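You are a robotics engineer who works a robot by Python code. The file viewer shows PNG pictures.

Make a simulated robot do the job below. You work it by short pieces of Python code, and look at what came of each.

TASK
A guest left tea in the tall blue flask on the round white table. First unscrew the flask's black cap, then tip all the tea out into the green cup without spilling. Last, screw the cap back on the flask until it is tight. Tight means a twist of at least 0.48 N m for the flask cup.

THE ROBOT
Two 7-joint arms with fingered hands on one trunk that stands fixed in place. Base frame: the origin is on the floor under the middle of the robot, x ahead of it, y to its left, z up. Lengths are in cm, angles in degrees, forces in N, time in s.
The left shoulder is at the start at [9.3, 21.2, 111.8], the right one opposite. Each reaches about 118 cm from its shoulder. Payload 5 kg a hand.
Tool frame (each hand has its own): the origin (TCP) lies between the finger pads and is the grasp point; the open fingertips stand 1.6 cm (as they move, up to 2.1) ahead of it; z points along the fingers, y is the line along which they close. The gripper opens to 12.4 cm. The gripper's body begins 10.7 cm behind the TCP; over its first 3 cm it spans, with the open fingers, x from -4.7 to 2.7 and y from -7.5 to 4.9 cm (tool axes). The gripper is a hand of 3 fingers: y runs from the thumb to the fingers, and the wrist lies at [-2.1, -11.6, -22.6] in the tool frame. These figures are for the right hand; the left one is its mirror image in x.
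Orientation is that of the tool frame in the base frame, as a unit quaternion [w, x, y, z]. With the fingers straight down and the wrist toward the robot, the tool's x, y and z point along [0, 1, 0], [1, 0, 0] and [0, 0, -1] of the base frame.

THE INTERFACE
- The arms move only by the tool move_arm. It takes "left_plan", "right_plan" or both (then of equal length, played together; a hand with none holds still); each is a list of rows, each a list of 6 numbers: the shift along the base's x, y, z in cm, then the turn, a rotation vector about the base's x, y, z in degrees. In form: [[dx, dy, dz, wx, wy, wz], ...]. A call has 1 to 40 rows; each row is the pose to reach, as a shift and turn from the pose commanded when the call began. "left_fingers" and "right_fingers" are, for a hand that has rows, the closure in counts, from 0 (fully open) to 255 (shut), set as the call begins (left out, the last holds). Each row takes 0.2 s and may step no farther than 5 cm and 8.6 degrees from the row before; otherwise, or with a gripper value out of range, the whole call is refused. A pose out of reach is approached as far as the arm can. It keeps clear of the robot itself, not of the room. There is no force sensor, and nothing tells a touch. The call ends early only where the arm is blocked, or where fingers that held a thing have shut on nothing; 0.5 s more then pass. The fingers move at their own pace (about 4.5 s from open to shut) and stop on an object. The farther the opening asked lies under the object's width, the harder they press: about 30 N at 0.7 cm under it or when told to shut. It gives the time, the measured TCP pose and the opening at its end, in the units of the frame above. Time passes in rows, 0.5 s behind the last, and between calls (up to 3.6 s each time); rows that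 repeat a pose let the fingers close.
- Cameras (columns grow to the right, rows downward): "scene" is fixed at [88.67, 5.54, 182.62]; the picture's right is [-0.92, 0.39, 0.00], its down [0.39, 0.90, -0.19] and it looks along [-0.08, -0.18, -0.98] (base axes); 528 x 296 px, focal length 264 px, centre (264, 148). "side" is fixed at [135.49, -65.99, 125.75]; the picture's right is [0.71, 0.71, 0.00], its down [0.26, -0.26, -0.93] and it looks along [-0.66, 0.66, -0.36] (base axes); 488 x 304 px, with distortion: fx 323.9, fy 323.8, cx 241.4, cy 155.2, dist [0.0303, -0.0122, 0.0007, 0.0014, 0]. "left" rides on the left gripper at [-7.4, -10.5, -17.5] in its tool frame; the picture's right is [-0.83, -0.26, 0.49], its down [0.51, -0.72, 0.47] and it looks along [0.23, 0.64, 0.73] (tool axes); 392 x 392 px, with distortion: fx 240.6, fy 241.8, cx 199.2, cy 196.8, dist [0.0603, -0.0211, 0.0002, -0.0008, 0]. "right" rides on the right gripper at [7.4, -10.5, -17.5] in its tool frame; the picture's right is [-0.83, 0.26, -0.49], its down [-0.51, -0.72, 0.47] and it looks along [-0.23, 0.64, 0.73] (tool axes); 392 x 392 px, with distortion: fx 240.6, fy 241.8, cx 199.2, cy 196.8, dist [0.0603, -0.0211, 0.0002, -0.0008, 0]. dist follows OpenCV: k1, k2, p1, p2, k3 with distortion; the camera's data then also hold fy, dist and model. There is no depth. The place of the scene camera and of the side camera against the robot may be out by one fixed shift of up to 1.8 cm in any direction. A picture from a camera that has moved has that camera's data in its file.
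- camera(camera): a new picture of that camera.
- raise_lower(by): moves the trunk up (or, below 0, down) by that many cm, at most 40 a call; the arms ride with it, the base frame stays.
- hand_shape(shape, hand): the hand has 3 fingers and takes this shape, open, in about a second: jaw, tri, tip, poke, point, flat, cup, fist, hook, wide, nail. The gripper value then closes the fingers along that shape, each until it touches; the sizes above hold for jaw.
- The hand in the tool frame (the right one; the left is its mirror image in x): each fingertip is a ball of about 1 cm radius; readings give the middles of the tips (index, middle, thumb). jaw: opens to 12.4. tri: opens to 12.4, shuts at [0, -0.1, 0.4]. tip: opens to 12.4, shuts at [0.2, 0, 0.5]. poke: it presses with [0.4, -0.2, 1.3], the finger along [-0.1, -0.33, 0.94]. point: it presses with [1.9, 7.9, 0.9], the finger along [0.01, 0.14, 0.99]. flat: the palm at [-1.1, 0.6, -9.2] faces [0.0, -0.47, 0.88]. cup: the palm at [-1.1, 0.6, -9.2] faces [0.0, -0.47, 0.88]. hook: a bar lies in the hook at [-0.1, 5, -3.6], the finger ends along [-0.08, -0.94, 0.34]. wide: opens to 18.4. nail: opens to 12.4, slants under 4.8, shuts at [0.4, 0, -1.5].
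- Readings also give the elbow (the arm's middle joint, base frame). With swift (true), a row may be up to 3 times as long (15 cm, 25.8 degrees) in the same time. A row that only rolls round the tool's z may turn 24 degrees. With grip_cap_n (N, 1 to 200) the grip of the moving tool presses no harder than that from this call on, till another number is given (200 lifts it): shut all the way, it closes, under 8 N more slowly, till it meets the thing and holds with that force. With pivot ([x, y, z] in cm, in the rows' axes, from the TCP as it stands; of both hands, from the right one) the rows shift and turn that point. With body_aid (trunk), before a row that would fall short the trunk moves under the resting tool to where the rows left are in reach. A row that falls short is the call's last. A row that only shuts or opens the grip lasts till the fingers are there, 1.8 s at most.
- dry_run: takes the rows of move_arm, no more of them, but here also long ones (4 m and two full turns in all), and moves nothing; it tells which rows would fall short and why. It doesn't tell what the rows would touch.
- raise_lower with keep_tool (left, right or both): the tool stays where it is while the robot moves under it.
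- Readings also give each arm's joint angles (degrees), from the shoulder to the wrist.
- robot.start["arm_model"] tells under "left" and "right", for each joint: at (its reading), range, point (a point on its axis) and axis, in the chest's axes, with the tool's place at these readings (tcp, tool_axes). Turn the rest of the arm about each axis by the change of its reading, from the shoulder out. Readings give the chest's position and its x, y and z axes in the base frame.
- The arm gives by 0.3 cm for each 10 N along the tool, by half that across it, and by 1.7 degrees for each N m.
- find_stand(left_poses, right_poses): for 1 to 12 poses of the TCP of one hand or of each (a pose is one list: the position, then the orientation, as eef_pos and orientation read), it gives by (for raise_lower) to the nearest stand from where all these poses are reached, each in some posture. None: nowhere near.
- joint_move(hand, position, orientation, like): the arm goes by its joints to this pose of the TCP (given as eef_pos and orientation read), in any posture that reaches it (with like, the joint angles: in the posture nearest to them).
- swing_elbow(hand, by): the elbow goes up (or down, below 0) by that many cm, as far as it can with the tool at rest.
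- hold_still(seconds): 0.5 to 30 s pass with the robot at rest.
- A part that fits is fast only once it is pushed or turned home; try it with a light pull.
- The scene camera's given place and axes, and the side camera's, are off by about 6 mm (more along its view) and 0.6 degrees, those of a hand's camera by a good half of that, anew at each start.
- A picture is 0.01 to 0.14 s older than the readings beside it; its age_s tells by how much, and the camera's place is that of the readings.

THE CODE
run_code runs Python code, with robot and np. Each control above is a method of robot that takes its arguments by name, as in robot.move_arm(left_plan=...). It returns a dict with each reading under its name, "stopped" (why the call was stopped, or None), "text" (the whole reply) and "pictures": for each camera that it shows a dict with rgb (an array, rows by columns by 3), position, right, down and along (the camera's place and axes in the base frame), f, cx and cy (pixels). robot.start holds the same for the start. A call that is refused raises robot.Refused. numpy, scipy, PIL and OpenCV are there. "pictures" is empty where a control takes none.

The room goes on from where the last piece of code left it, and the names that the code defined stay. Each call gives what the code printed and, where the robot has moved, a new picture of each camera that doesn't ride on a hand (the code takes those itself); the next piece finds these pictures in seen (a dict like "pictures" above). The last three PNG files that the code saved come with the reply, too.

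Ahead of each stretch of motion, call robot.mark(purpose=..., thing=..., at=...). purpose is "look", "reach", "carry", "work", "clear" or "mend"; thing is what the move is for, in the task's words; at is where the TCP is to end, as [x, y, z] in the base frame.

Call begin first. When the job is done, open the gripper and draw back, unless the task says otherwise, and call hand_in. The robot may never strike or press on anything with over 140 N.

Request:
begin()

```text
The code runs in /workdir/runs/start0.
time_s: 0.0
left_eef_pos: [76.02, 29.08, 112.44]
left_orientation: [0.002, 0.707, 0.707, -0.001]
left_width: 12.33
left_shape: jaw
left_fingertips: [[-0.83, 7.13, 0.42], [1.64, 7.11, 0.52], [0.03, -7.21, 0.16]]
left_joint angles: [105.5, 45.4, -31.8, 106.8, 57.4, -108.9, 36.3]
left_elbow: [43.3, 53.71, 103.35]
right_eef_pos: [66.51, -37.06, 113.68]
right_orientation: [0.0, 0.707, 0.707, 0.0]
right_width: 12.4
right_shape: jaw
right_fingertips: [[0.91, 7.13, 0.44], [-1.62, 7.1, 0.49], [0.02, -7.17, 0.22]]
right_joint angles: [103.7, 62.7, -29.2, 116.2, -108.5, 104.9, -142.2]
right_elbow: [32.36, -62.8, 106.04]
trunk travel left (down, up): [-30.8, 25.5]
chest position: [7.65, -0.02, 112.97]
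chest axes: [[0.8233, 0.0002, -0.5676], [-0.0002, 1.0, 0.0], [0.5676, 0.0001, 0.8233]]
at 0 s; pictures: scene, side
```

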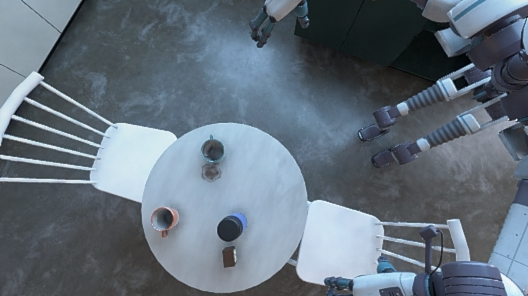

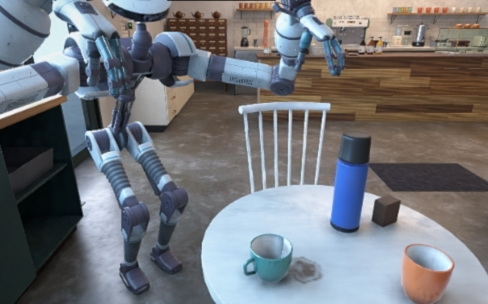

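```python
import numpy as np, cv2
from PIL import Image
print(robot.start.keys())
for k,v in robot.start.items():
    if k not in('pictures',): print(k, v)
for k,p in robot.start['pictures'].items():
    print(k, {a:(b if a!='rgb' else b.shape) for a,b in p.items()})
def save(p,name,s=3,crop=None):
    im=p['rgb']
    if crop: im=im[crop[1]:crop[3],crop[0]:crop[2]]
    Image.fromarray(np.ascontiguousarray(im).astype('uint8')).resize((im.shape[1]*s,im.shape[0]*s),Image.LANCZOS).save(name)
save(robot.start['pictures']['scene'],'a.png')
save(robot.start['pictures']['side'],'b.png')
r=robot.camera(camera='left'); print(r.keys())
L=r['pictures']['left']; R=robot.camera(camera='right')['pictures']['right']
print({a:(b if a!='rgb' else b.shape) for a,b in L.items()})
Image.fromarray(np.hstack([L['rgb'],R['rgb']])).resize((392*4,392*2),Image.LANCZOS).save('c.png')
print([m for m in dir(robot) if not m.startswith('_')])
```

```text
dict_keys(['stopped', 'text', 'time_s', 'left_eef_pos', 'left_orientation', 'left_width', 'left_shape', 'left_fingertips', 'left_joint angles', 'left_elbow', 'right_eef_pos', 'right_orientation', 'right_width', 'right_shape', 'right_fingertips', 'right_joint angles', 'right_elbow', 'trunk travel left (down, up)', 'chest position', 'chest axes', 'pictures', 'arm_model'])
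stopped None
text time_s: 0.0
left_eef_pos: [76.02, 29.08, 112.44]
left_orientation: [0.002, 0.707, 0.707, -0.001]
left_width: 12.33
left_shape: jaw
left_fingertips: [[-0.83, 7.13, 0.42], [1.64, 7.11, 0.52], [0.03, -7.21, 0.16]]
left_joint angles: [105.5, 45.4, -31.8, 106.8, 57.4, -108.9, 36.3]
left_elbow: [43.3, 53.71, 103.35]
right_eef_pos: [66.51, -37.06, 113.68]
right_orientation: [0.0, 0.707, 0.707, 0.0]
right_width: 12.4
right_shape: jaw
right_fingertips: [[0.91, 7.13, 0.44], [-1.62, 7.1, 0.49], [0.02, -7.17, 0.22]]
right_joint angles: [103.7, 62.7, -29.2, 116.2, -108.5, 104.9, -142.2]
right_elbow: [32.36, -62.8, 106.04]
trunk travel left (down, up): [-30.8, 25.5]
chest position: [7.65, -0.02, 112.97]
chest axes: [[0.8233, 0.0002, -0.5676], [-0.0002, 1.0, 0.0], [0.5676, 0.0001, 0.8233]]
time_s 0.0
left_eef_pos [76.02, 29.08, 112.44]
left_orientation [0.002, 0.707, 0.707, -0.001]
left_width 12.33
left_shape jaw
left_fingertips [[-0.83, 7.13, 0.42], [1.64, 7.11, 0.52], [0.03, -7.21, 0.16]]
left_joint angles [105.5, 45.4, -31.8, 106.8, 57.4, -108.9, 36.3]
left_elbow [43.3, 53.71, 103.35]
right_eef_pos [66.51, -37.06, 113.68]
right_orientation [0.0, 0.707, 0.707, 0.0]
right_width 12.4
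right_shape jaw
right_fingertips [[0.91, 7.13, 0.44], [-1.62, 7.1, 0.49], [0.02, -7.17, 0.22]]
right_joint angles [103.7, 62.7, -29.2, 116.2, -108.5, 104.9, -142.2]
right_elbow [32.36, -62.8, 106.04]
trunk travel left (down, up) [-30.8, 25.5]
chest position [7.65, -0.02, 112.97]
chest axes [[0.8233, 0.0002, -0.5676], [-0.0002, 1.0, 0.0], [0.5676, 0.0001, 0.8233]]
arm_model {'left': {'at': [105.55, 45.4, -31.78, 106.81, 57.38, -108.91, 36.35], 'range': [[-66.0, 170.0], [-23.0, 147.0], [-147.0, 147.0], [2.0, 144.0], [-164.0, 164.0], [-115.0, 115.0], [-172.0, 172.0]], 'point': [[2.0, 12.79, 0.0], [2.0, 21.17, 0.0], [11.71, 31.39, 2.7], [34.84, 53.91, 12.31], [36.35, 48.06, 25.58], [34.31, 31.24, 50.37], [39.53, 31.24, 48.64]], 'axis': [[0.0, -1.0, 0.0], [-0.2681, 0.0, 0.9634], [-0.6765, -0.712, -0.1882], [0.7243, -0.5969, -0.3452], [0.0678, 0.5599, -0.8258], [-0.1875, -0.8058, -0.5618], [-0.949, 0.0011, 0.3152]], 'slides': [False, False, False, False, False, False, False], 'tcp': [56.65, 29.08, 38.4], 'tool_axes': [[0.0008, 1.0, -0.0008], [0.8229, -0.0002, 0.5682], [0.5682, -0.0012, -0.8229]]}, 'right': {'at': [103.68, 62.7, -29.16, 116.16, -108.48, 104.95, -142.2], 'range': [[-66.0, 170.0], [-23.0, 147.0], [-147.0, 147.0], [2.0, 144.0], [-164.0, 164.0], [-115.0, 115.0], [-172.0, 172.0]], 'point': [[2.0, -12.8, 0.0], [2.0, -21.17, 0.0], [8.4, -33.93, 1.56], [24.09, -62.88, 8.6], [25.8, -57.02, 21.84], [25.68, -39.24, 46.04], [30.9, -39.24, 44.3]], 'axis': [[0.0, -1.0, 0.0], [0.2365, 0.0, -0.9716], [0.4457, -0.8886, 0.1085], [-0.8692, -0.4006, 0.2899], [-0.0043, 0.5923, 0.8057], [-0.1934, 0.79, -0.5818], [0.949, 0.0001, -0.3152]], 'slides': [False, False, False, False, False, False, False], 'tcp': [48.02, -37.1, 34.06], 'tool_axes': [[-0.0002, 1.0, -0.0002], [0.8229, 0.0003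, 0.5682], [0.5682, 0.0, -0.8229]]}}
scene {'position': array([ 88.67,   5.54, 182.62]), 'right': array([-0.9195,  0.3931,  0.    ]), 'down': array([ 0.3857,  0.9021, -0.1934]), 'along': array([-0.076 , -0.1778, -0.9811]), 'f': 263.9, 'cx': 264.0, 'cy': 148.0, 'age_s': 0.11, 'rgb': (296, 528, 3)}
right {'position': array([ 55.82, -29.8 , 131.25]), 'right': array([ 0.2623, -0.8306,  0.4912]), 'down': array([-0.7205, -0.5072, -0.4728]), 'along': array([ 0.6419, -0.2299, -0.7315]), 'f': 240.6, 'cx': 199.2, 'cy': 196.8, 'fy': 241.8, 'dist': array([ 0.0603, -0.0211,  0.0002, -0.0008,  0.    ]), 'model': 'radial', 'age_s': 0.123, 'rgb': (392, 392, 3)}
left {'position': array([ 65.36,  21.66, 129.78]), 'right': array([-0.2617, -0.8301, -0.4924]), 'down': array([-0.7212,  0.5072, -0.4718]), 'along': array([ 0.6413,  0.2317, -0.7314]), 'f': 240.6, 'cx': 199.2, 'cy': 196.8, 'fy': 241.8, 'dist': array([ 0.0603, -0.0211,  0.0002, -0.0008,  0.    ]), 'model': 'radial', 'age_s': 0.104, 'rgb': (392, 392, 3)}
side {'position': array([135.49, -65.99, 125.75]), 'right': array([0.7059, 0.7083, 0.    ]), 'down': array([ 0.2585, -0.2577, -0.931 ]), 'along': array([-0.6594,  0.6572, -0.365 ]), 'f': 323.9, 'cx': 241.4, 'cy': 155.2, 'fy': 323.8, 'dist': array([ 0.0303, -0.0122,  0.0007,  0.0014,  0.    ]), 'model': 'radial', 'age_s': 0.133, 'rgb': (304, 488, 3)}
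dict_keys(['stopped', 'text', 'taken', 'pictures'])
{'position': array([ 65.36,  21.66, 129.78]), 'right': array([-0.2617, -0.8301, -0.4924]), 'down': array([-0.7212,  0.5072, -0.4718]), 'along': array([ 0.6413,  0.2317, -0.7314]), 'f': 240.6, 'cx': 199.2, 'cy': 196.8, 'fy': 241.8, 'dist': array([ 0.0603, -0.0211,  0.0002, -0.0008,  0.    ]), 'model': 'radial', 'age_s': 0.104, 'rgb': (392, 392, 3)}
['Refused', 'start']
at 0 s; pictures: a.png, b.png, c.png
```

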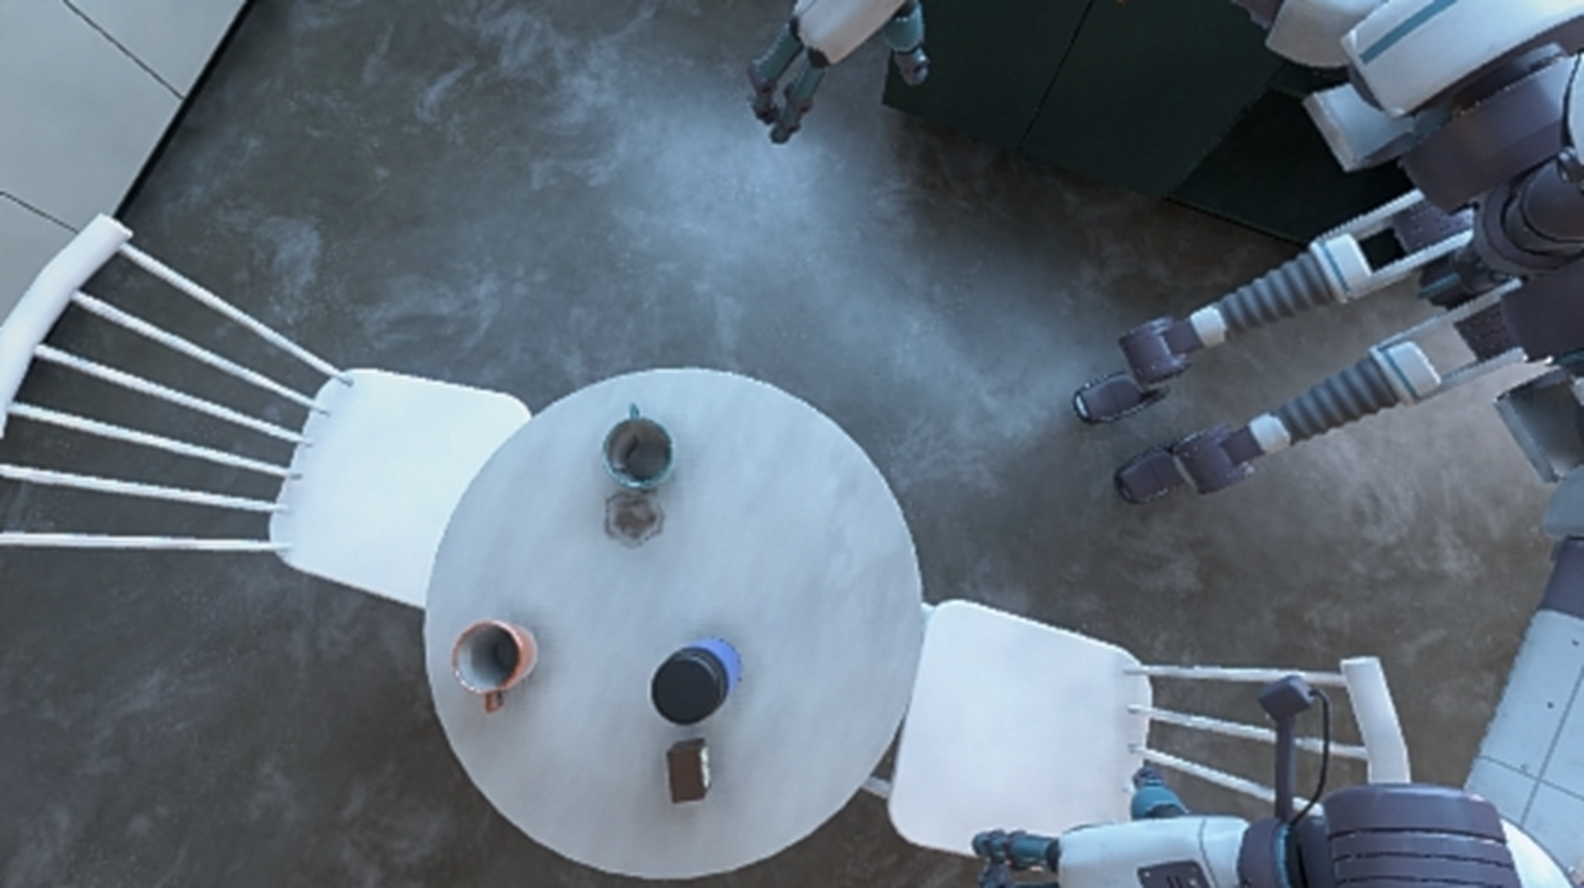

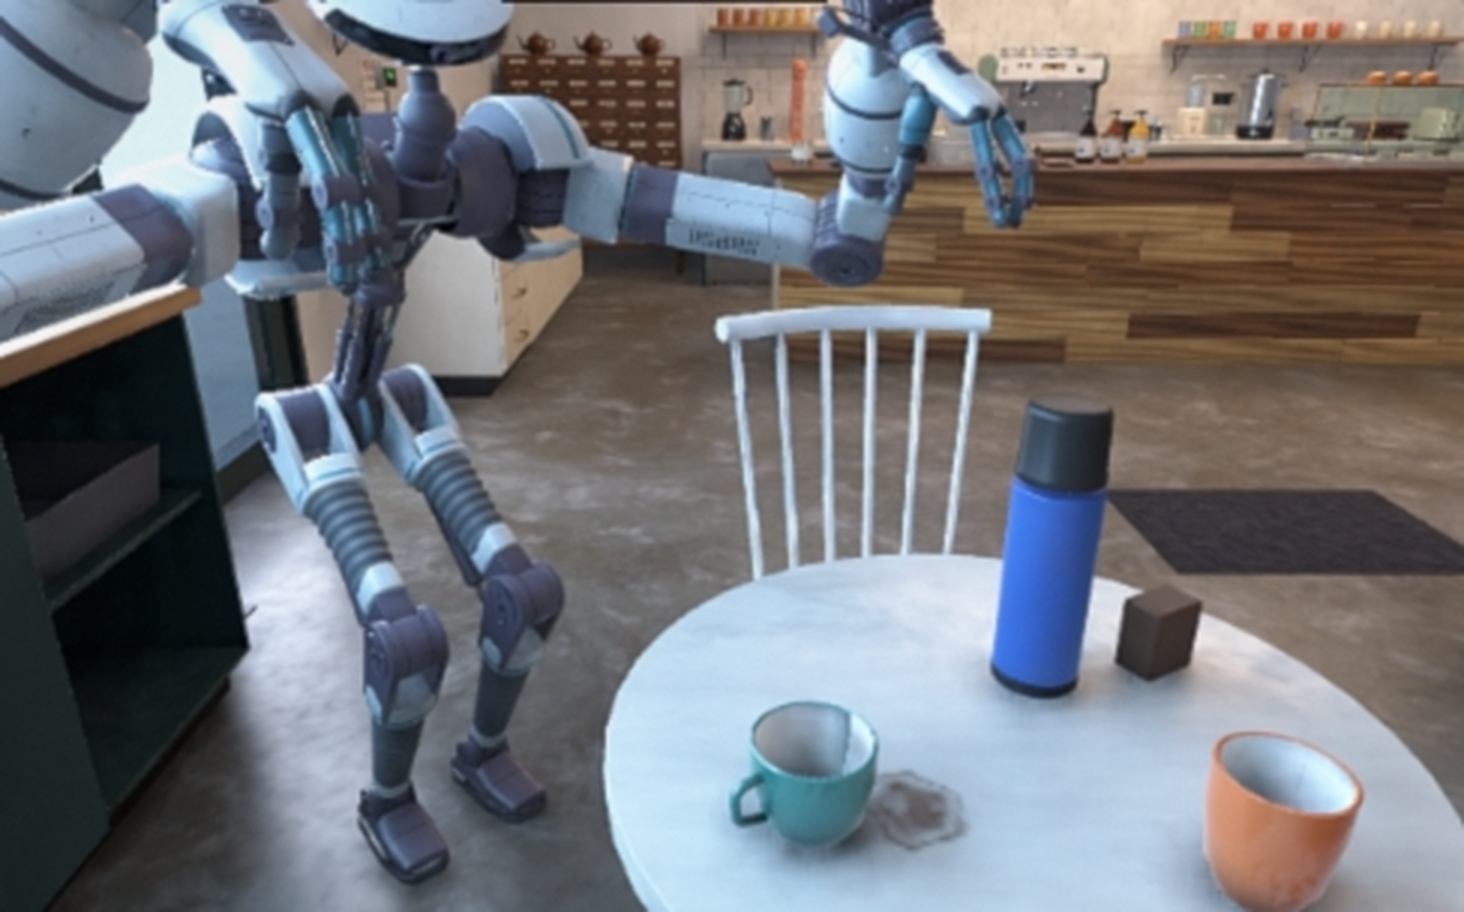

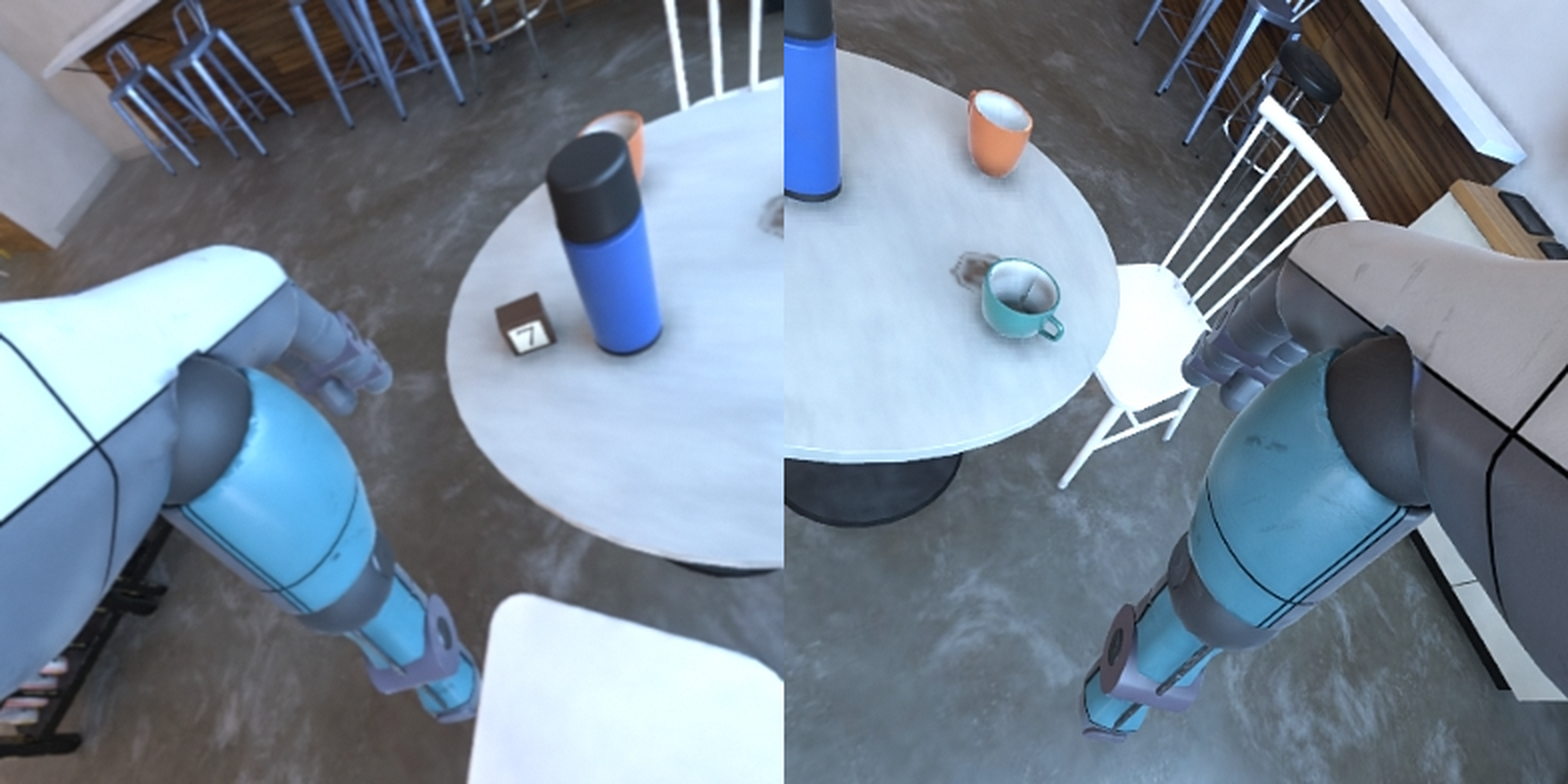

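```python
from scipy.spatial.transform import Rotation as Rot
from scipy.optimize import least_squares
from PIL import ImageDraw
def cam(name,n=1):
    ps=[robot.camera(camera=name)['pictures'][name] for _ in range(n)]
    p=dict(ps[-1]); p['rgb']=np.mean([q['rgb'].astype(float) for q in ps],0).round().astype('uint8'); return p
def KD(p):
    return np.array([[p['f'],0,p['cx']],[0,p.get('fy',p['f']),p['cy']],[0,0,1.]]), np.array(p.get('dist',np.zeros(5)),float)
def RC(p): return np.array([p['right'],p['down'],p['along']],float)
def proj(p,X):
    X=np.atleast_2d(np.array(X,float)); K,D=KD(p)
    c=(X-p['position'])@RC(p).T
    return cv2.projectPoints(c,np.zeros(3),np.zeros(3),K,D)[0].reshape(-1,2)
def ray(p,uv):
    K,D=KD(p); n=cv2.undistortPoints(np.array(uv,float).reshape(1,1,2),K,D).ravel()
    d=RC(p).T@np.array([n[0],n[1],1]); return d/np.linalg.norm(d)
def onz(p,uv,z):
    d=ray(p,uv); return p['position']+d*(z-p['position'][2])/d[2]
def tri(obs):
    A=np.zeros((3,3));b=np.zeros(3)
    for p,uv in obs:
        d=ray(p,uv);M=np.eye(3)-np.outer(d,d);A+=M;b+=M@p['position']
    X=np.linalg.solve(A,b); return X,[np.round(proj(p,X)[0]-uv,1) for p,uv in obs]
def zoom(p,crop,s=8,curves=(),grid=10,gamma=1):
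    im=p['rgb'][crop[1]:crop[3],crop[0]:crop[2]]
    im=(255*(im/255.)**gamma).astype('uint8')
    I=Image.fromarray(np.ascontiguousarray(im)).resize((im.shape[1]*s,im.shape[0]*s),Image.BICUBIC)
    d=ImageDraw.Draw(I)
    if grid:
        for x in range(-(-crop[0]//grid)*grid,crop[2],grid):
            d.line([((x-crop[0])*s,0),((x-crop[0])*s,8)],fill='yellow'); d.text(((x-crop[0])*s+2,8),str(x),fill='yellow')
            for y in range(-(-crop[1]//grid)*grid,crop[3],grid):
                X,Y=(x-crop[0])*s,(y-crop[1])*s; d.ellipse([X-1,Y-1,X+1,Y+1],fill='yellow')
        for y in range(-(-crop[1]//grid)*grid,crop[3],grid):
            d.line([(0,(y-crop[1])*s),(8,(y-crop[1])*s)],fill='yellow'); d.text((10,(y-crop[1])*s-4),str(y),fill='yellow')
    for C in curves:
        uv=(proj(p,C)-np.array(crop[:2]))*s
        if len(uv)==1: d.ellipse([uv[0,0]-3,uv[0,1]-3,uv[0,0]+3,uv[0,1]+3],outline='red')
        else: d.line([tuple(u) for u in uv],fill='red')
    return I
def hcat(Is,name):
    W=sum(i.width for i in Is);H=max(i.height for i in Is);O=Image.new('RGB',(W,H));x=0
    for i in Is:O.paste(i,(x,0));x+=i.width
    O.save(name)
P0={k:cam(k,6) for k in('scene','side','left','right')}
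hcat([zoom(P0['scene'],(195,125,265,275),7,gamma=.8),zoom(P0['side'],(320,125,410,240),9,gamma=.7)],'a.png')
hcat([zoom(P0['left'],(240,50,345,190),7,gamma=.7),zoom(P0['right'],(0,0,60,110),8,gamma=.7)],'b.png')
hcat([zoom(P0['side'],(235,225,325,290),9),zoom(P0['right'],(80,120,150,180),10)],'c.png')
```

```text
at 0 s; pictures: a.png, b.png, c.png
```

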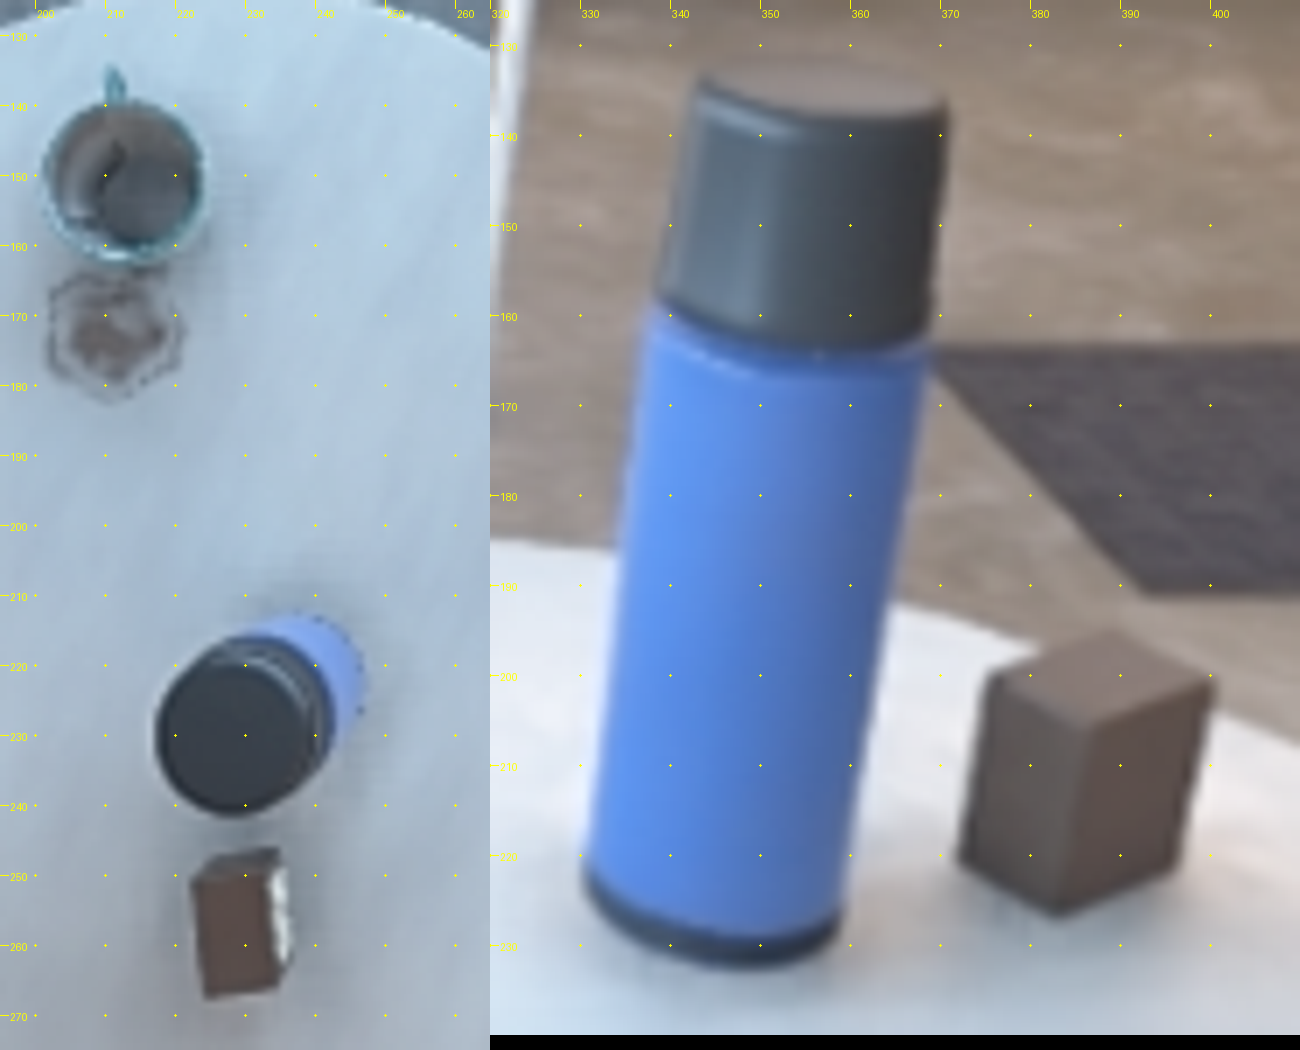

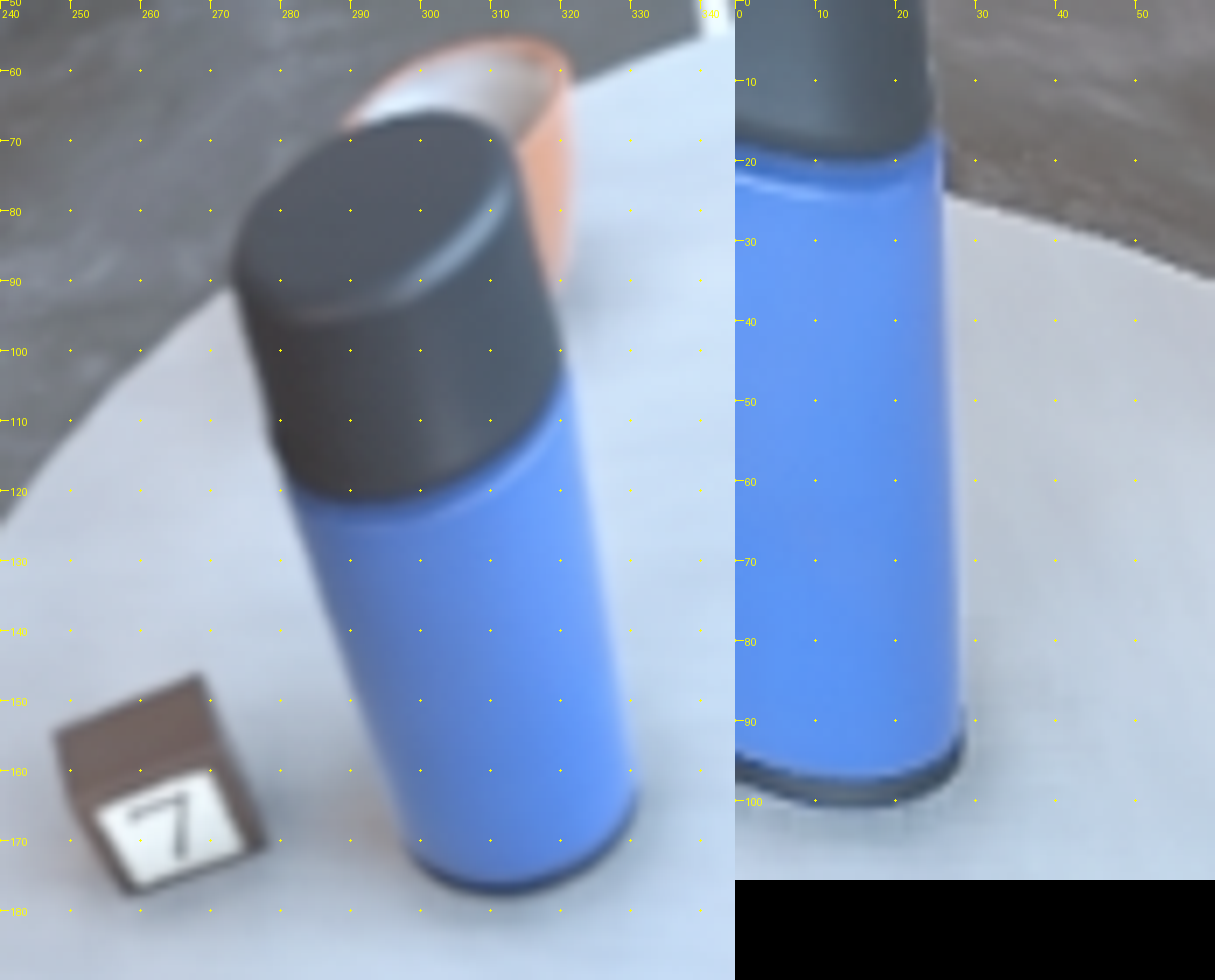

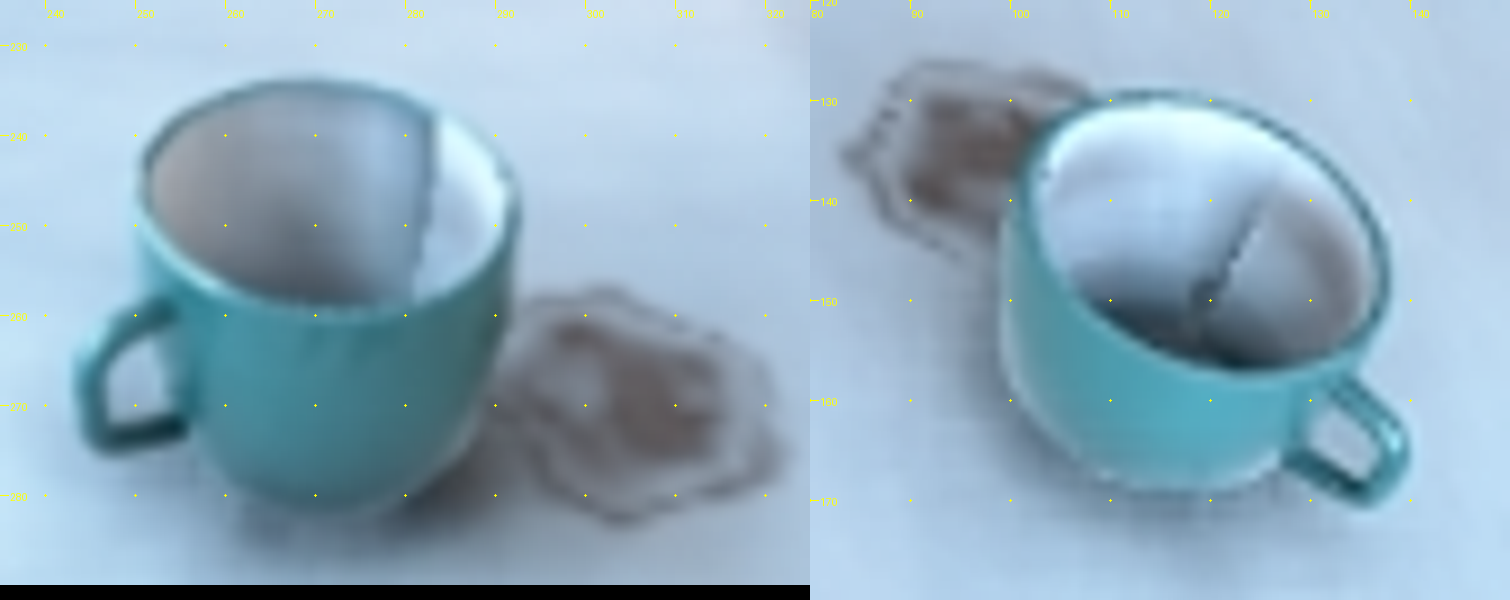

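```python
S,D,L,R=P0['scene'],P0['side'],P0['left'],P0['right']
print('cap top',tri([(S,(228,230.3)),(D,(357,134.7)),(L,(293,79.7))]))
print('cup rim',tri([(S,(212.7,150.8)),(D,(271.6,246.8)),(R,(119.5,143.3))]))
print('stain',tri([(S,(211.3,172.5)),(D,(305,269.5)),(R,(97,136))]))
print('box corner',tri([(S,(222.3,251)),(D,(386,205.5)),(L,(268.7,146))]))
print('box corner2',tri([(S,(224,267.6)),(D,(400.7,200.5)),(L,(247.4,154.5))]))
print('flask base',tri([(D,(344.6,224)),(L,(314,165)),(R,(10,90))]))
def circ(c,r,ax=(0,0,1),n=60):
    ax=np.array(ax,float);ax/=np.linalg.norm(ax);a=np.cross(ax,[1,0,0] if abs(ax[0])<.9 else [0,1,0]);a/=np.linalg.norm(a);b=np.cross(ax,a)
    t=np.linspace(0,2*np.pi,n+1)[:,None];return np.array(c)+r*(np.cos(t)*a+np.sin(t)*b)
hcat([zoom(S,(135,115,315,296),5,grid=20)],'a.png')
hcat([zoom(D,(195,175,488,304),5,grid=20)],'b.png')
hcat([zoom(L,(215,30,392,300),4,grid=20),zoom(R,(0,15,180,245),4,grid=20)],'c.png')
```

```text
cap top (array([101.52857346,   8.76315154, 101.27284011]), [array([ 0.4, -2.7]), array([ 1.7, -0.7]), array([-2.7,  2.1])])
cup rim (array([ 99.57021957, -20.14146576,  82.14867494]), [array([-0.6, -1.6]), array([ 3. , -0.8]), array([-1.6,  1.3])])
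stain (array([104.04333649, -13.3743897 ,  74.93454586]), [array([-0.1, -0.8]), array([ 2.9, -1.3]), array([-0. ,  1.9])])
box corner (array([109.27229597,  15.29733185,  81.95022508]), [array([-0.1, -2.9]), array([ 2.6, -1.1]), array([-1.4,  2.2])])
box corner2 (array([110.84659988,  20.80396366,  81.8940487 ]), [array([-0.2, -2.8]), array([ 2.1, -1. ]), array([-1.5,  1.9])])
flask base (array([101.73432215,   8.00514314,  75.8190146 ]), [array([ 1.3, -0.5]), array([1.1, 0.2]), array([-0. ,  0.6])])
at 0 s; pictures: a.png, b.png, c.png
```

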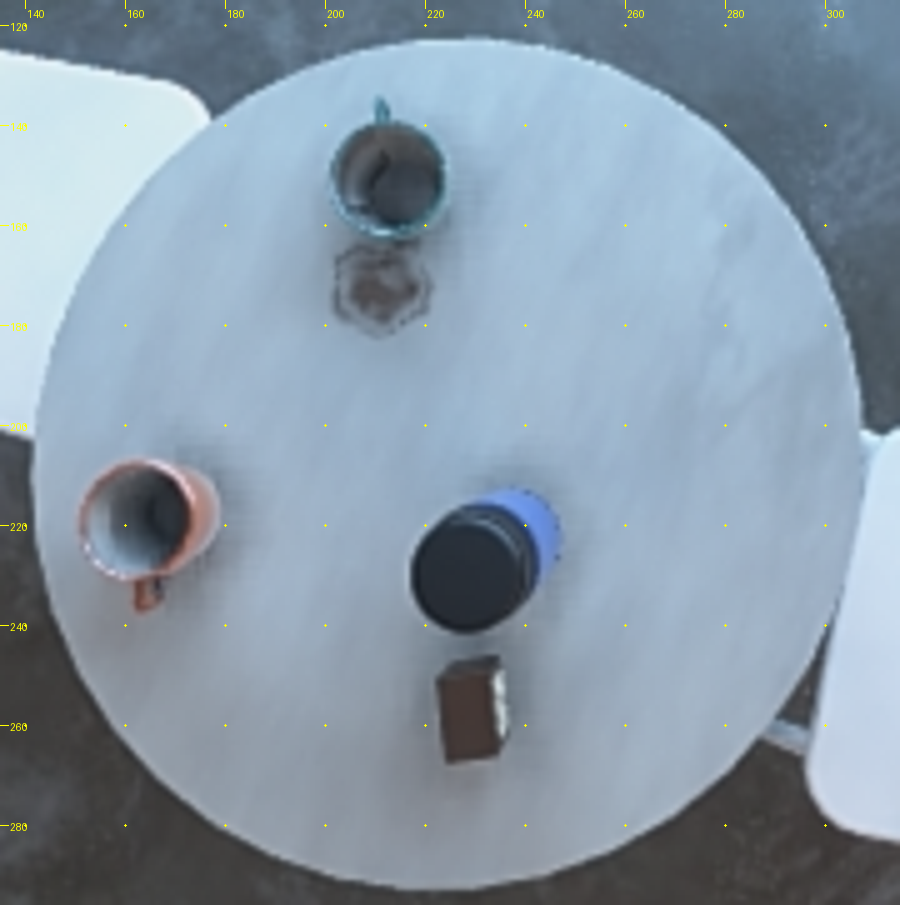

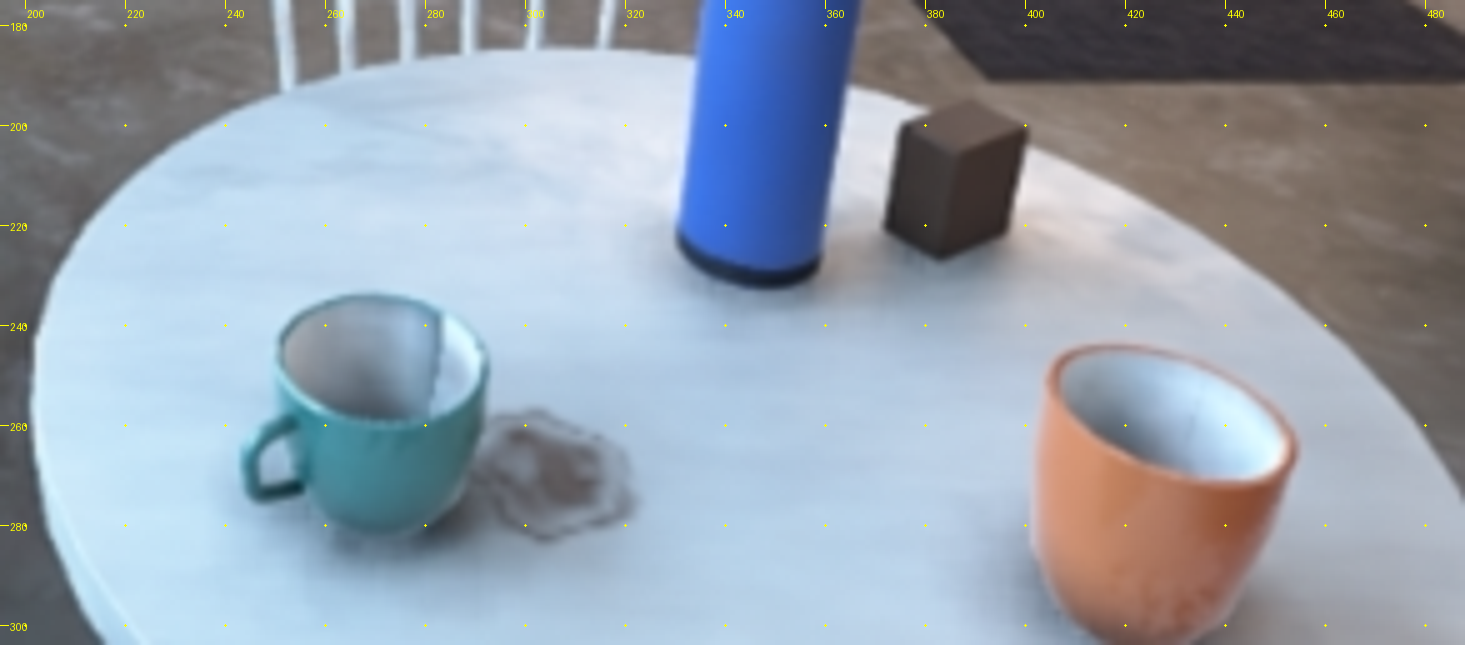

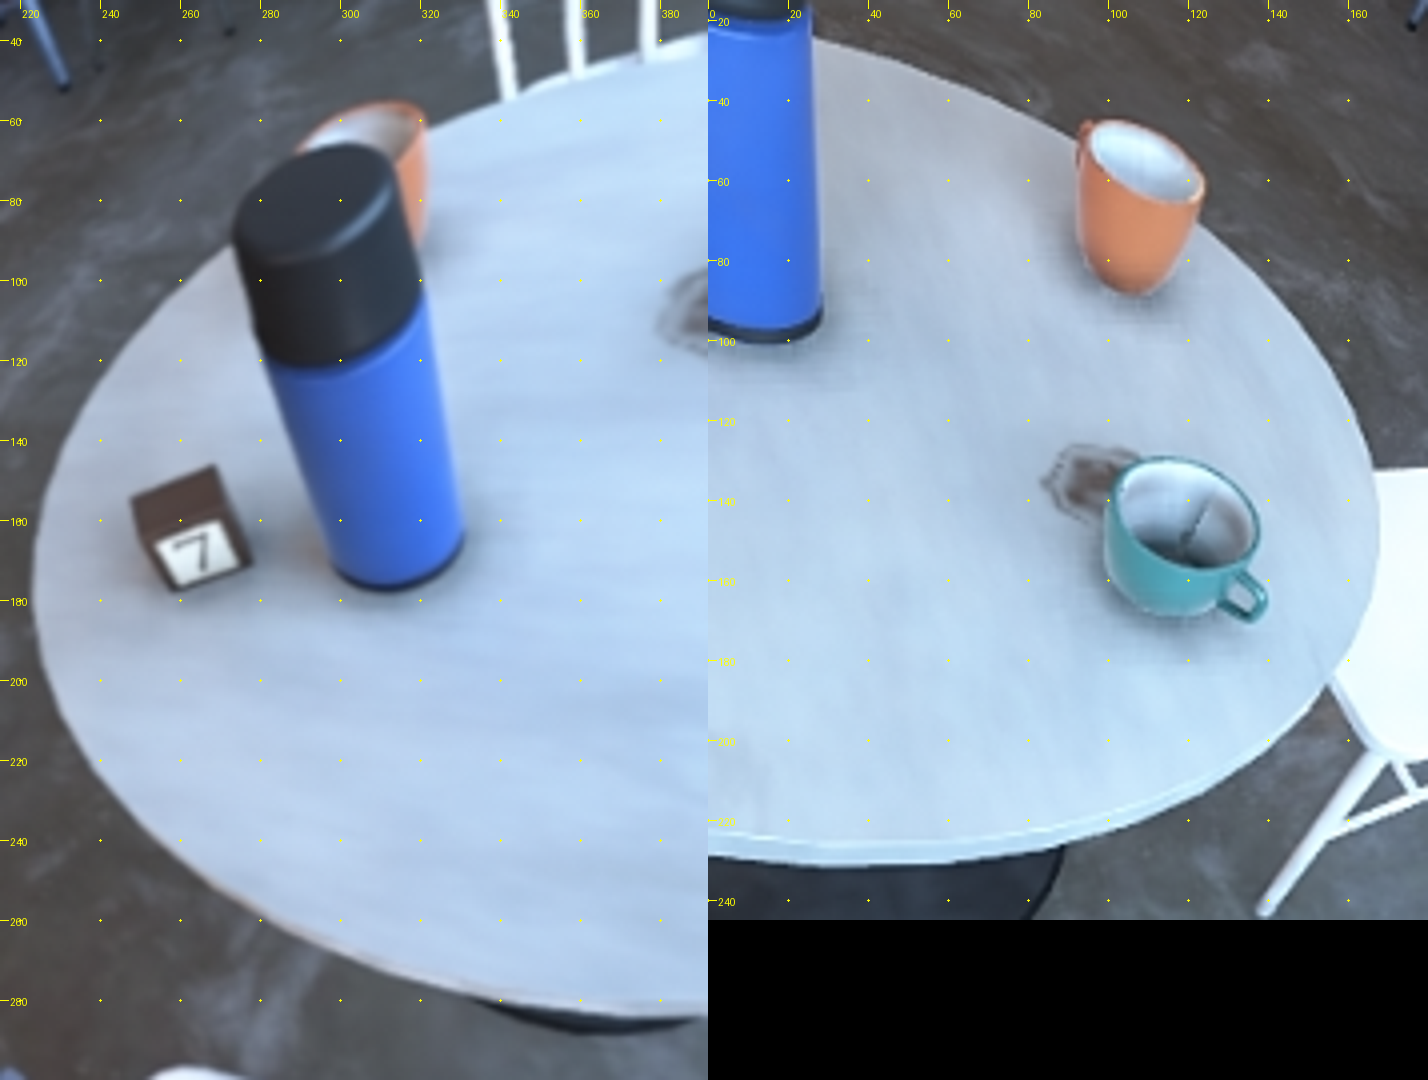

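```python
AM=robot.start['arm_model']; st=robot.start
def q2R(q): return Rot.from_quat([q[1],q[2],q[3],q[0]]).as_matrix()
def R2q(M):
    q=Rot.from_matrix(M).as_quat(); return [float(q[3]),float(q[0]),float(q[1]),float(q[2])]
def Rv(v): return Rot.from_rotvec(np.radians(v)).as_matrix()
def rv(M): return np.degrees(Rot.from_matrix(M).as_rotvec())
def fk(h,q,s=None):
    s=s or st; m=AM[h]; C=np.array(s['chest axes']).T; c=np.array(s['chest position'])
    Rm=np.eye(3);t=np.zeros(3);pts=[]
    for i in range(7):
        p=np.array(m['point'][i]);a=np.array(m['axis'][i]);a=a/np.linalg.norm(a)
        pts.append(c+C@(Rm@p+t))
        Ri=Rv(a*(q[i]-m['at'][i])); t=t+Rm@(p-Ri@p); Rm=Rm@Ri
    return c+C@(Rm@np.array(m['tcp'])+t), C@Rm@np.array(m['tool_axes']).T, np.array(pts)
for h in('left','right'):
    p,M,pts=fk(h,AM[h]['at']);print(p.round(1),M.round(2),pts.round(1))
    for e in (2,10,20,30,40):
        q=list(AM[h]['at']);q[3]=e;pts=fk(h,q)[2];print(e,np.linalg.norm(pts[5]-pts[1]).round(1))
Rdown=np.array([[0,1,0],[1,0,0],[0,0,-1.]]).T
def Rz(a): return Rv([0,0,a])
for h in('left','right'):
  for a in (-150,-120,-90,-60,-30,0,30,60,90,120,150):
    r=robot.find_stand(**{h+'_poses':[[101.5,8.5,98]+R2q(Rz(a)@Rdown)]})
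    print(h,a,r['text'])
```

```text
[ 76.1  29.1 112.4] [[ 0.  1.  0.]
 [ 1.  0. -0.]
 [-0.  0. -1.]] [[  9.3  12.8 111.8]
 [  9.3  21.2 111.8]
 [ 18.8  31.4 108.5]
 [ 43.3  53.9 103.3]
 [ 52.1  48.  113.4]
 [ 64.5  31.2 135. ]
 [ 67.8  31.2 130.6]]
2 92.1
10 92.3
20 91.9
30 90.7
40 88.9
[ 66.5 -37.1 113.8] [[-0.  1.  0.]
 [ 1.  0.  0.]
 [-0.  0. -1.]] [[  9.3 -12.8 111.8]
 [  9.3 -21.2 111.8]
 [ 15.5 -33.9 109.5]
 [ 32.4 -62.9 106.4]
 [ 41.3 -57.  116.3]
 [ 54.9 -39.3 136.3]
 [ 58.2 -39.2 131.9]]
2 92.1
10 92.3
20 91.9
30 90.7
40 88.9
left -150 by: None
left -120 by: None
left -90 by: None
left -60 by: None
left -30 by: 0.0
left 0 by: 0.0
left 30 by: 0.0
left 60 by: -10.0
left 90 by: None
left 120 by: None
left 150 by: None
right -150 by: None
right -120 by: None
right -90 by: None
right -60 by: None
right -30 by: None
right 0 by: 0.0
right 30 by: 0.0
right 60 by: None
right 90 by: None
right 120 by: None
right 150 by: None
at 0 s; pictures: scene, side
```

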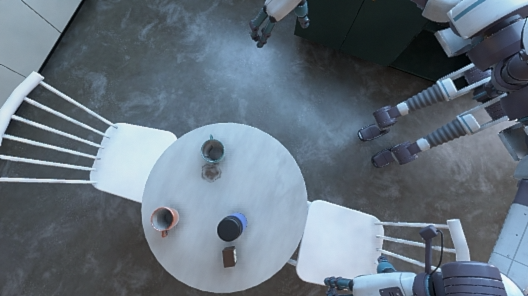

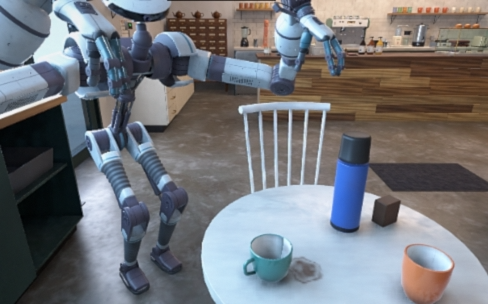

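```python
def ik(h,p,M,q0,s=None,marg=3,w=0.002):
    rg=np.array(AM[h]['range']);lo=rg[:,0]+marg;hi=rg[:,1]-marg;q0=np.clip(q0,lo+1e-3,hi-1e-3)
    def f(q):
        a,B,_=fk(h,q,s);return np.r_[a-p,0.3*rv(B@M.T),w*(q-q0)]
    r=least_squares(f,q0,bounds=(lo,hi),max_nfev=60);return r.x,np.linalg.norm(r.fun[:6])
cmd={h:(np.array(st[h+'_eef_pos']),q2R(st[h+'_orientation'])) for h in('left','right')}
def rows(h,poses,base=None):
    p0,M0=base or cmd[h]; return [[float(x) for x in np.r_[p-p0,rv(M@M0.T)]] for p,M in poses]
for F in [(101.5,8.5),(92,5),(85,2),(78,0),(80,-8)]:
  for sg in(1,-1):
    poses=[(np.array([F[0],F[1],98.]),Rz(sg*a)@Rdown) for a in range(0,200,10)]
    r=robot.dry_run(right_plan=rows('right',poses));print(F,sg,r['text'][:700]);
print(r.keys())
```

```text
(101.5, 8.5) 1 right hand would fall short: row 5, 6, 7, 8, 9, 10, 11, 12, 13, 14, 15, 16, 17, 18, 19, 20 (row 5: joint 7 at its end (1 is at the shoulder); short by 0.1 cm and 7.0 degrees; no clear posture reaches the last pose from here; with body_aid the robot looks for a place from which the rows are in reach)
right fingertips at the last pose, as now bent (base frame): [[94.7, 6.3, 97.6], [94.1, 8.8, 97.5], [108.6, 9.7, 97.8]]
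(101.5, 8.5) -1 right hand would fall short: row 7, 8, 9, 10, 11, 12, 13, 14, 15, 16, 17, 18, 19, 20 (row 7: the arm is stretched; short by 0.2 cm and 5.0 degrees; no clear posture reaches the last pose from here; with body_aid the robot looks for a place from which the rows are in reach)
right fingertips at the last pose, as now bent (base frame): [[94.3, 8.8, 97.6], [94.7, 11.3, 97.5], [108.6, 7.2, 97.8]]
(92, 5) 1 right hand would fall short: row 6, 7, 8, 9, 10, 11, 12, 13, 14, 15, 16, 17, 18, 19, 20 (row 6: joint 7 at its end (1 is at the shoulder); short by 0.1 cm and 6.0 degrees; no clear posture reaches the last pose from here; with body_aid the robot looks for a place from which the rows are in reach)
right fingertips at the last pose, as now bent (base frame): [[85.2, 2.8, 97.6], [84.6, 5.3, 97.5], [99.1, 6.2, 97.8]]
(92, 5) -1 right hand would fall short: row 12, 13, 14, 15, 16, 17, 18, 19, 20 (row 12: joint 2, 3, 6 at its end (1 is at the shoulder); short by 0.1 cm and 4.0 degrees; no clear posture reaches the last pose from here; with body_aid the robot looks for a place from which the rows are in reach)
right fingertips at the last pose, as now bent (base frame): [[84.8, 5.3, 97.6], [85.2, 7.8, 97.5], [99.1, 3.7, 97.8]]
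(85, 2) 1 right hand would fall short: row 7, 8, 9, 10, 11, 12, 13, 14, 15, 16, 17, 18, 19, 20 (row 7: joint 7 at its end (1 is at the shoulder); short by 0.1 cm and 10.0 degrees; no clear posture reaches the last pose from here; it does with the tool turned by [3.0, -15.0, 0.0] degrees about the base axes; with body_aid the robot looks for a place from which the rows are in reach)
right fingertips at the last pose, as now bent (base frame): [[78.2, -0.2, 97.6], [77.6, 2.3, 97.5], [92.1, 3.2, 97.8]]
(85, 2) -1 right hand would fall short: row 16, 17, 18, 19, 20 (row 16: joint 3, 6 at its end (1 is at the shoulder); short by 0.2 cm and 5.0 degrees; another posture of the arm reaches the last pose; with body_aid the robot looks for a place from which the rows are in reach)
right fingertips at the last pose, as now bent (base frame): [[77.8, 2.3, 97.6], [78.2, 4.8, 97.5], [92.1, 0.7, 97.8]]
(78, 0) 1 right hand would fall short: row 7, 8, 9, 10, 11, 12, 13, 14, 15, 16, 17, 18, 19, 20 (row 7: joint 7 at its end (1 is at the shoulder); short by 0.0 cm and 5.0 degrees; another posture of the arm reaches the last pose; with body_aid the robot looks for a place from which the rows are in reach)
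right fingertips at the last pose, as now bent (base frame): [[71.2, -2.2, 97.6], [70.6, 0.3, 97.5], [85.1, 1.2, 97.8]]
(78, 0) -1 right hand would fall short: row 20 (row 20: joint 7 at its end (1 is at the shoulder); short by 0.0 cm and 115.0 degrees; another posture of the arm reaches the last pose; with body_aid the robot looks for a place from which the rows are in reach)
right fingertips at the last pose, as now bent (base frame): [[70.8, 0.3, 97.6], [71.2, 2.8, 97.5], [85.1, -1.3, 97.8]]
(80, -8) 1 right hand would fall short: row 7, 8, 9, 10, 11, 12, 13, 14, 15, 16, 17, 18, 19, 20 (row 7: joint 7 at its end (1 is at the shoulder); short by 0.1 cm and 12.0 degrees; another posture of the arm reaches the last pose; with body_aid the robot looks for a place from which the rows are in reach)
right fingertips at the last pose, as now bent (base frame): [[73.2, -10.2, 97.6], [72.6, -7.7, 97.5], [87.1, -6.8, 97.8]]
(80, -8) -1 right hand would fall short: row 20 (row 20: joint 7 at its end (1 is at the shoulder); short by 0.0 cm and 122.0 degrees; another posture of the arm reaches the last pose; with body_aid the robot looks for a place from which the rows are in reach)
right fingertips at the last pose, as now bent (base frame): [[72.8, -7.7, 97.6], [73.2, -5.2, 97.5], [87.1, -9.3, 97.8]]
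dict_keys(['stopped', 'text', 'right hand would fall short', 'right fingertips at the last pose, as now bent (base frame)', 'pictures'])
at 0 s; pictures: scene, side
```

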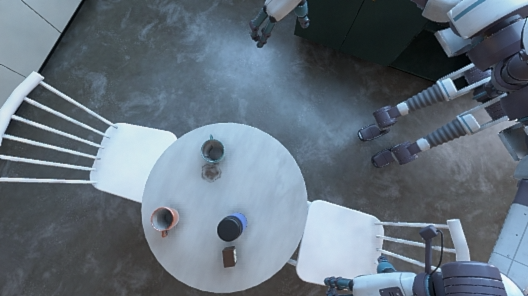

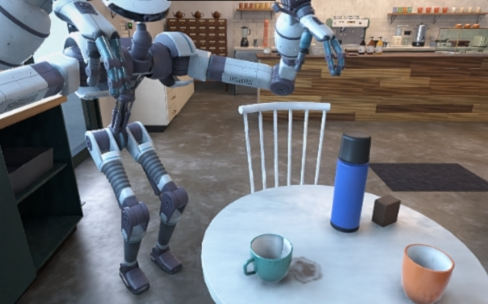

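```python
hcat([zoom(S,(280,0,528,296),4,grid=20,gamma=.6)],'a.png')
hcat([zoom(D,(0,30,360,260),4,grid=20,gamma=.7)],'b.png')
print('rail near end',tri([(S,(453,220)),(D,(241,109))]))
X=tri([(S,(453,220)),(D,(241,109))])[0]
print('rail far end',onz(D,(329,106),X[2]), 'rail mid',onz(S,(464,260),X[2]))
for z in(85,90,95,100):print(z,onz(D,(66,95),z),onz(D,(0,119),z))
print(onz(D,(82,215),0),onz(S,(295,35),0),onz(S,(435,82),0))
```

```text
rail near end (array([32.99897678, 36.23256041, 91.50122178]), [array([ 0.3, -0.7]), array([0.5, 0.1])])
rail far end [57.74185448 69.6738133  91.50122178] rail mid [36.46231127 48.64655688 91.50122178]
85 [-94.22265403   2.37090067  85.        ] [-52.79527842 -40.60035507  85.        ]
90 [-66.03705231  -6.0169399   90.        ] [-29.69279027 -43.71564892  90.        ]
95 [-37.85145059 -14.40478048  95.        ] [ -6.59030212 -46.83094278  95.        ]
100 [ -9.66584887 -22.79262105 100.        ] [ 16.51218603 -49.94623664 100.        ]
[-89.27769355  -4.18808948   0.        ] [ 1.76852051e+01 -9.97470791e+01  2.84217094e-14] [-61.75044603 -23.57255583   0.        ]
at 0 s; pictures: a.png, b.png
```

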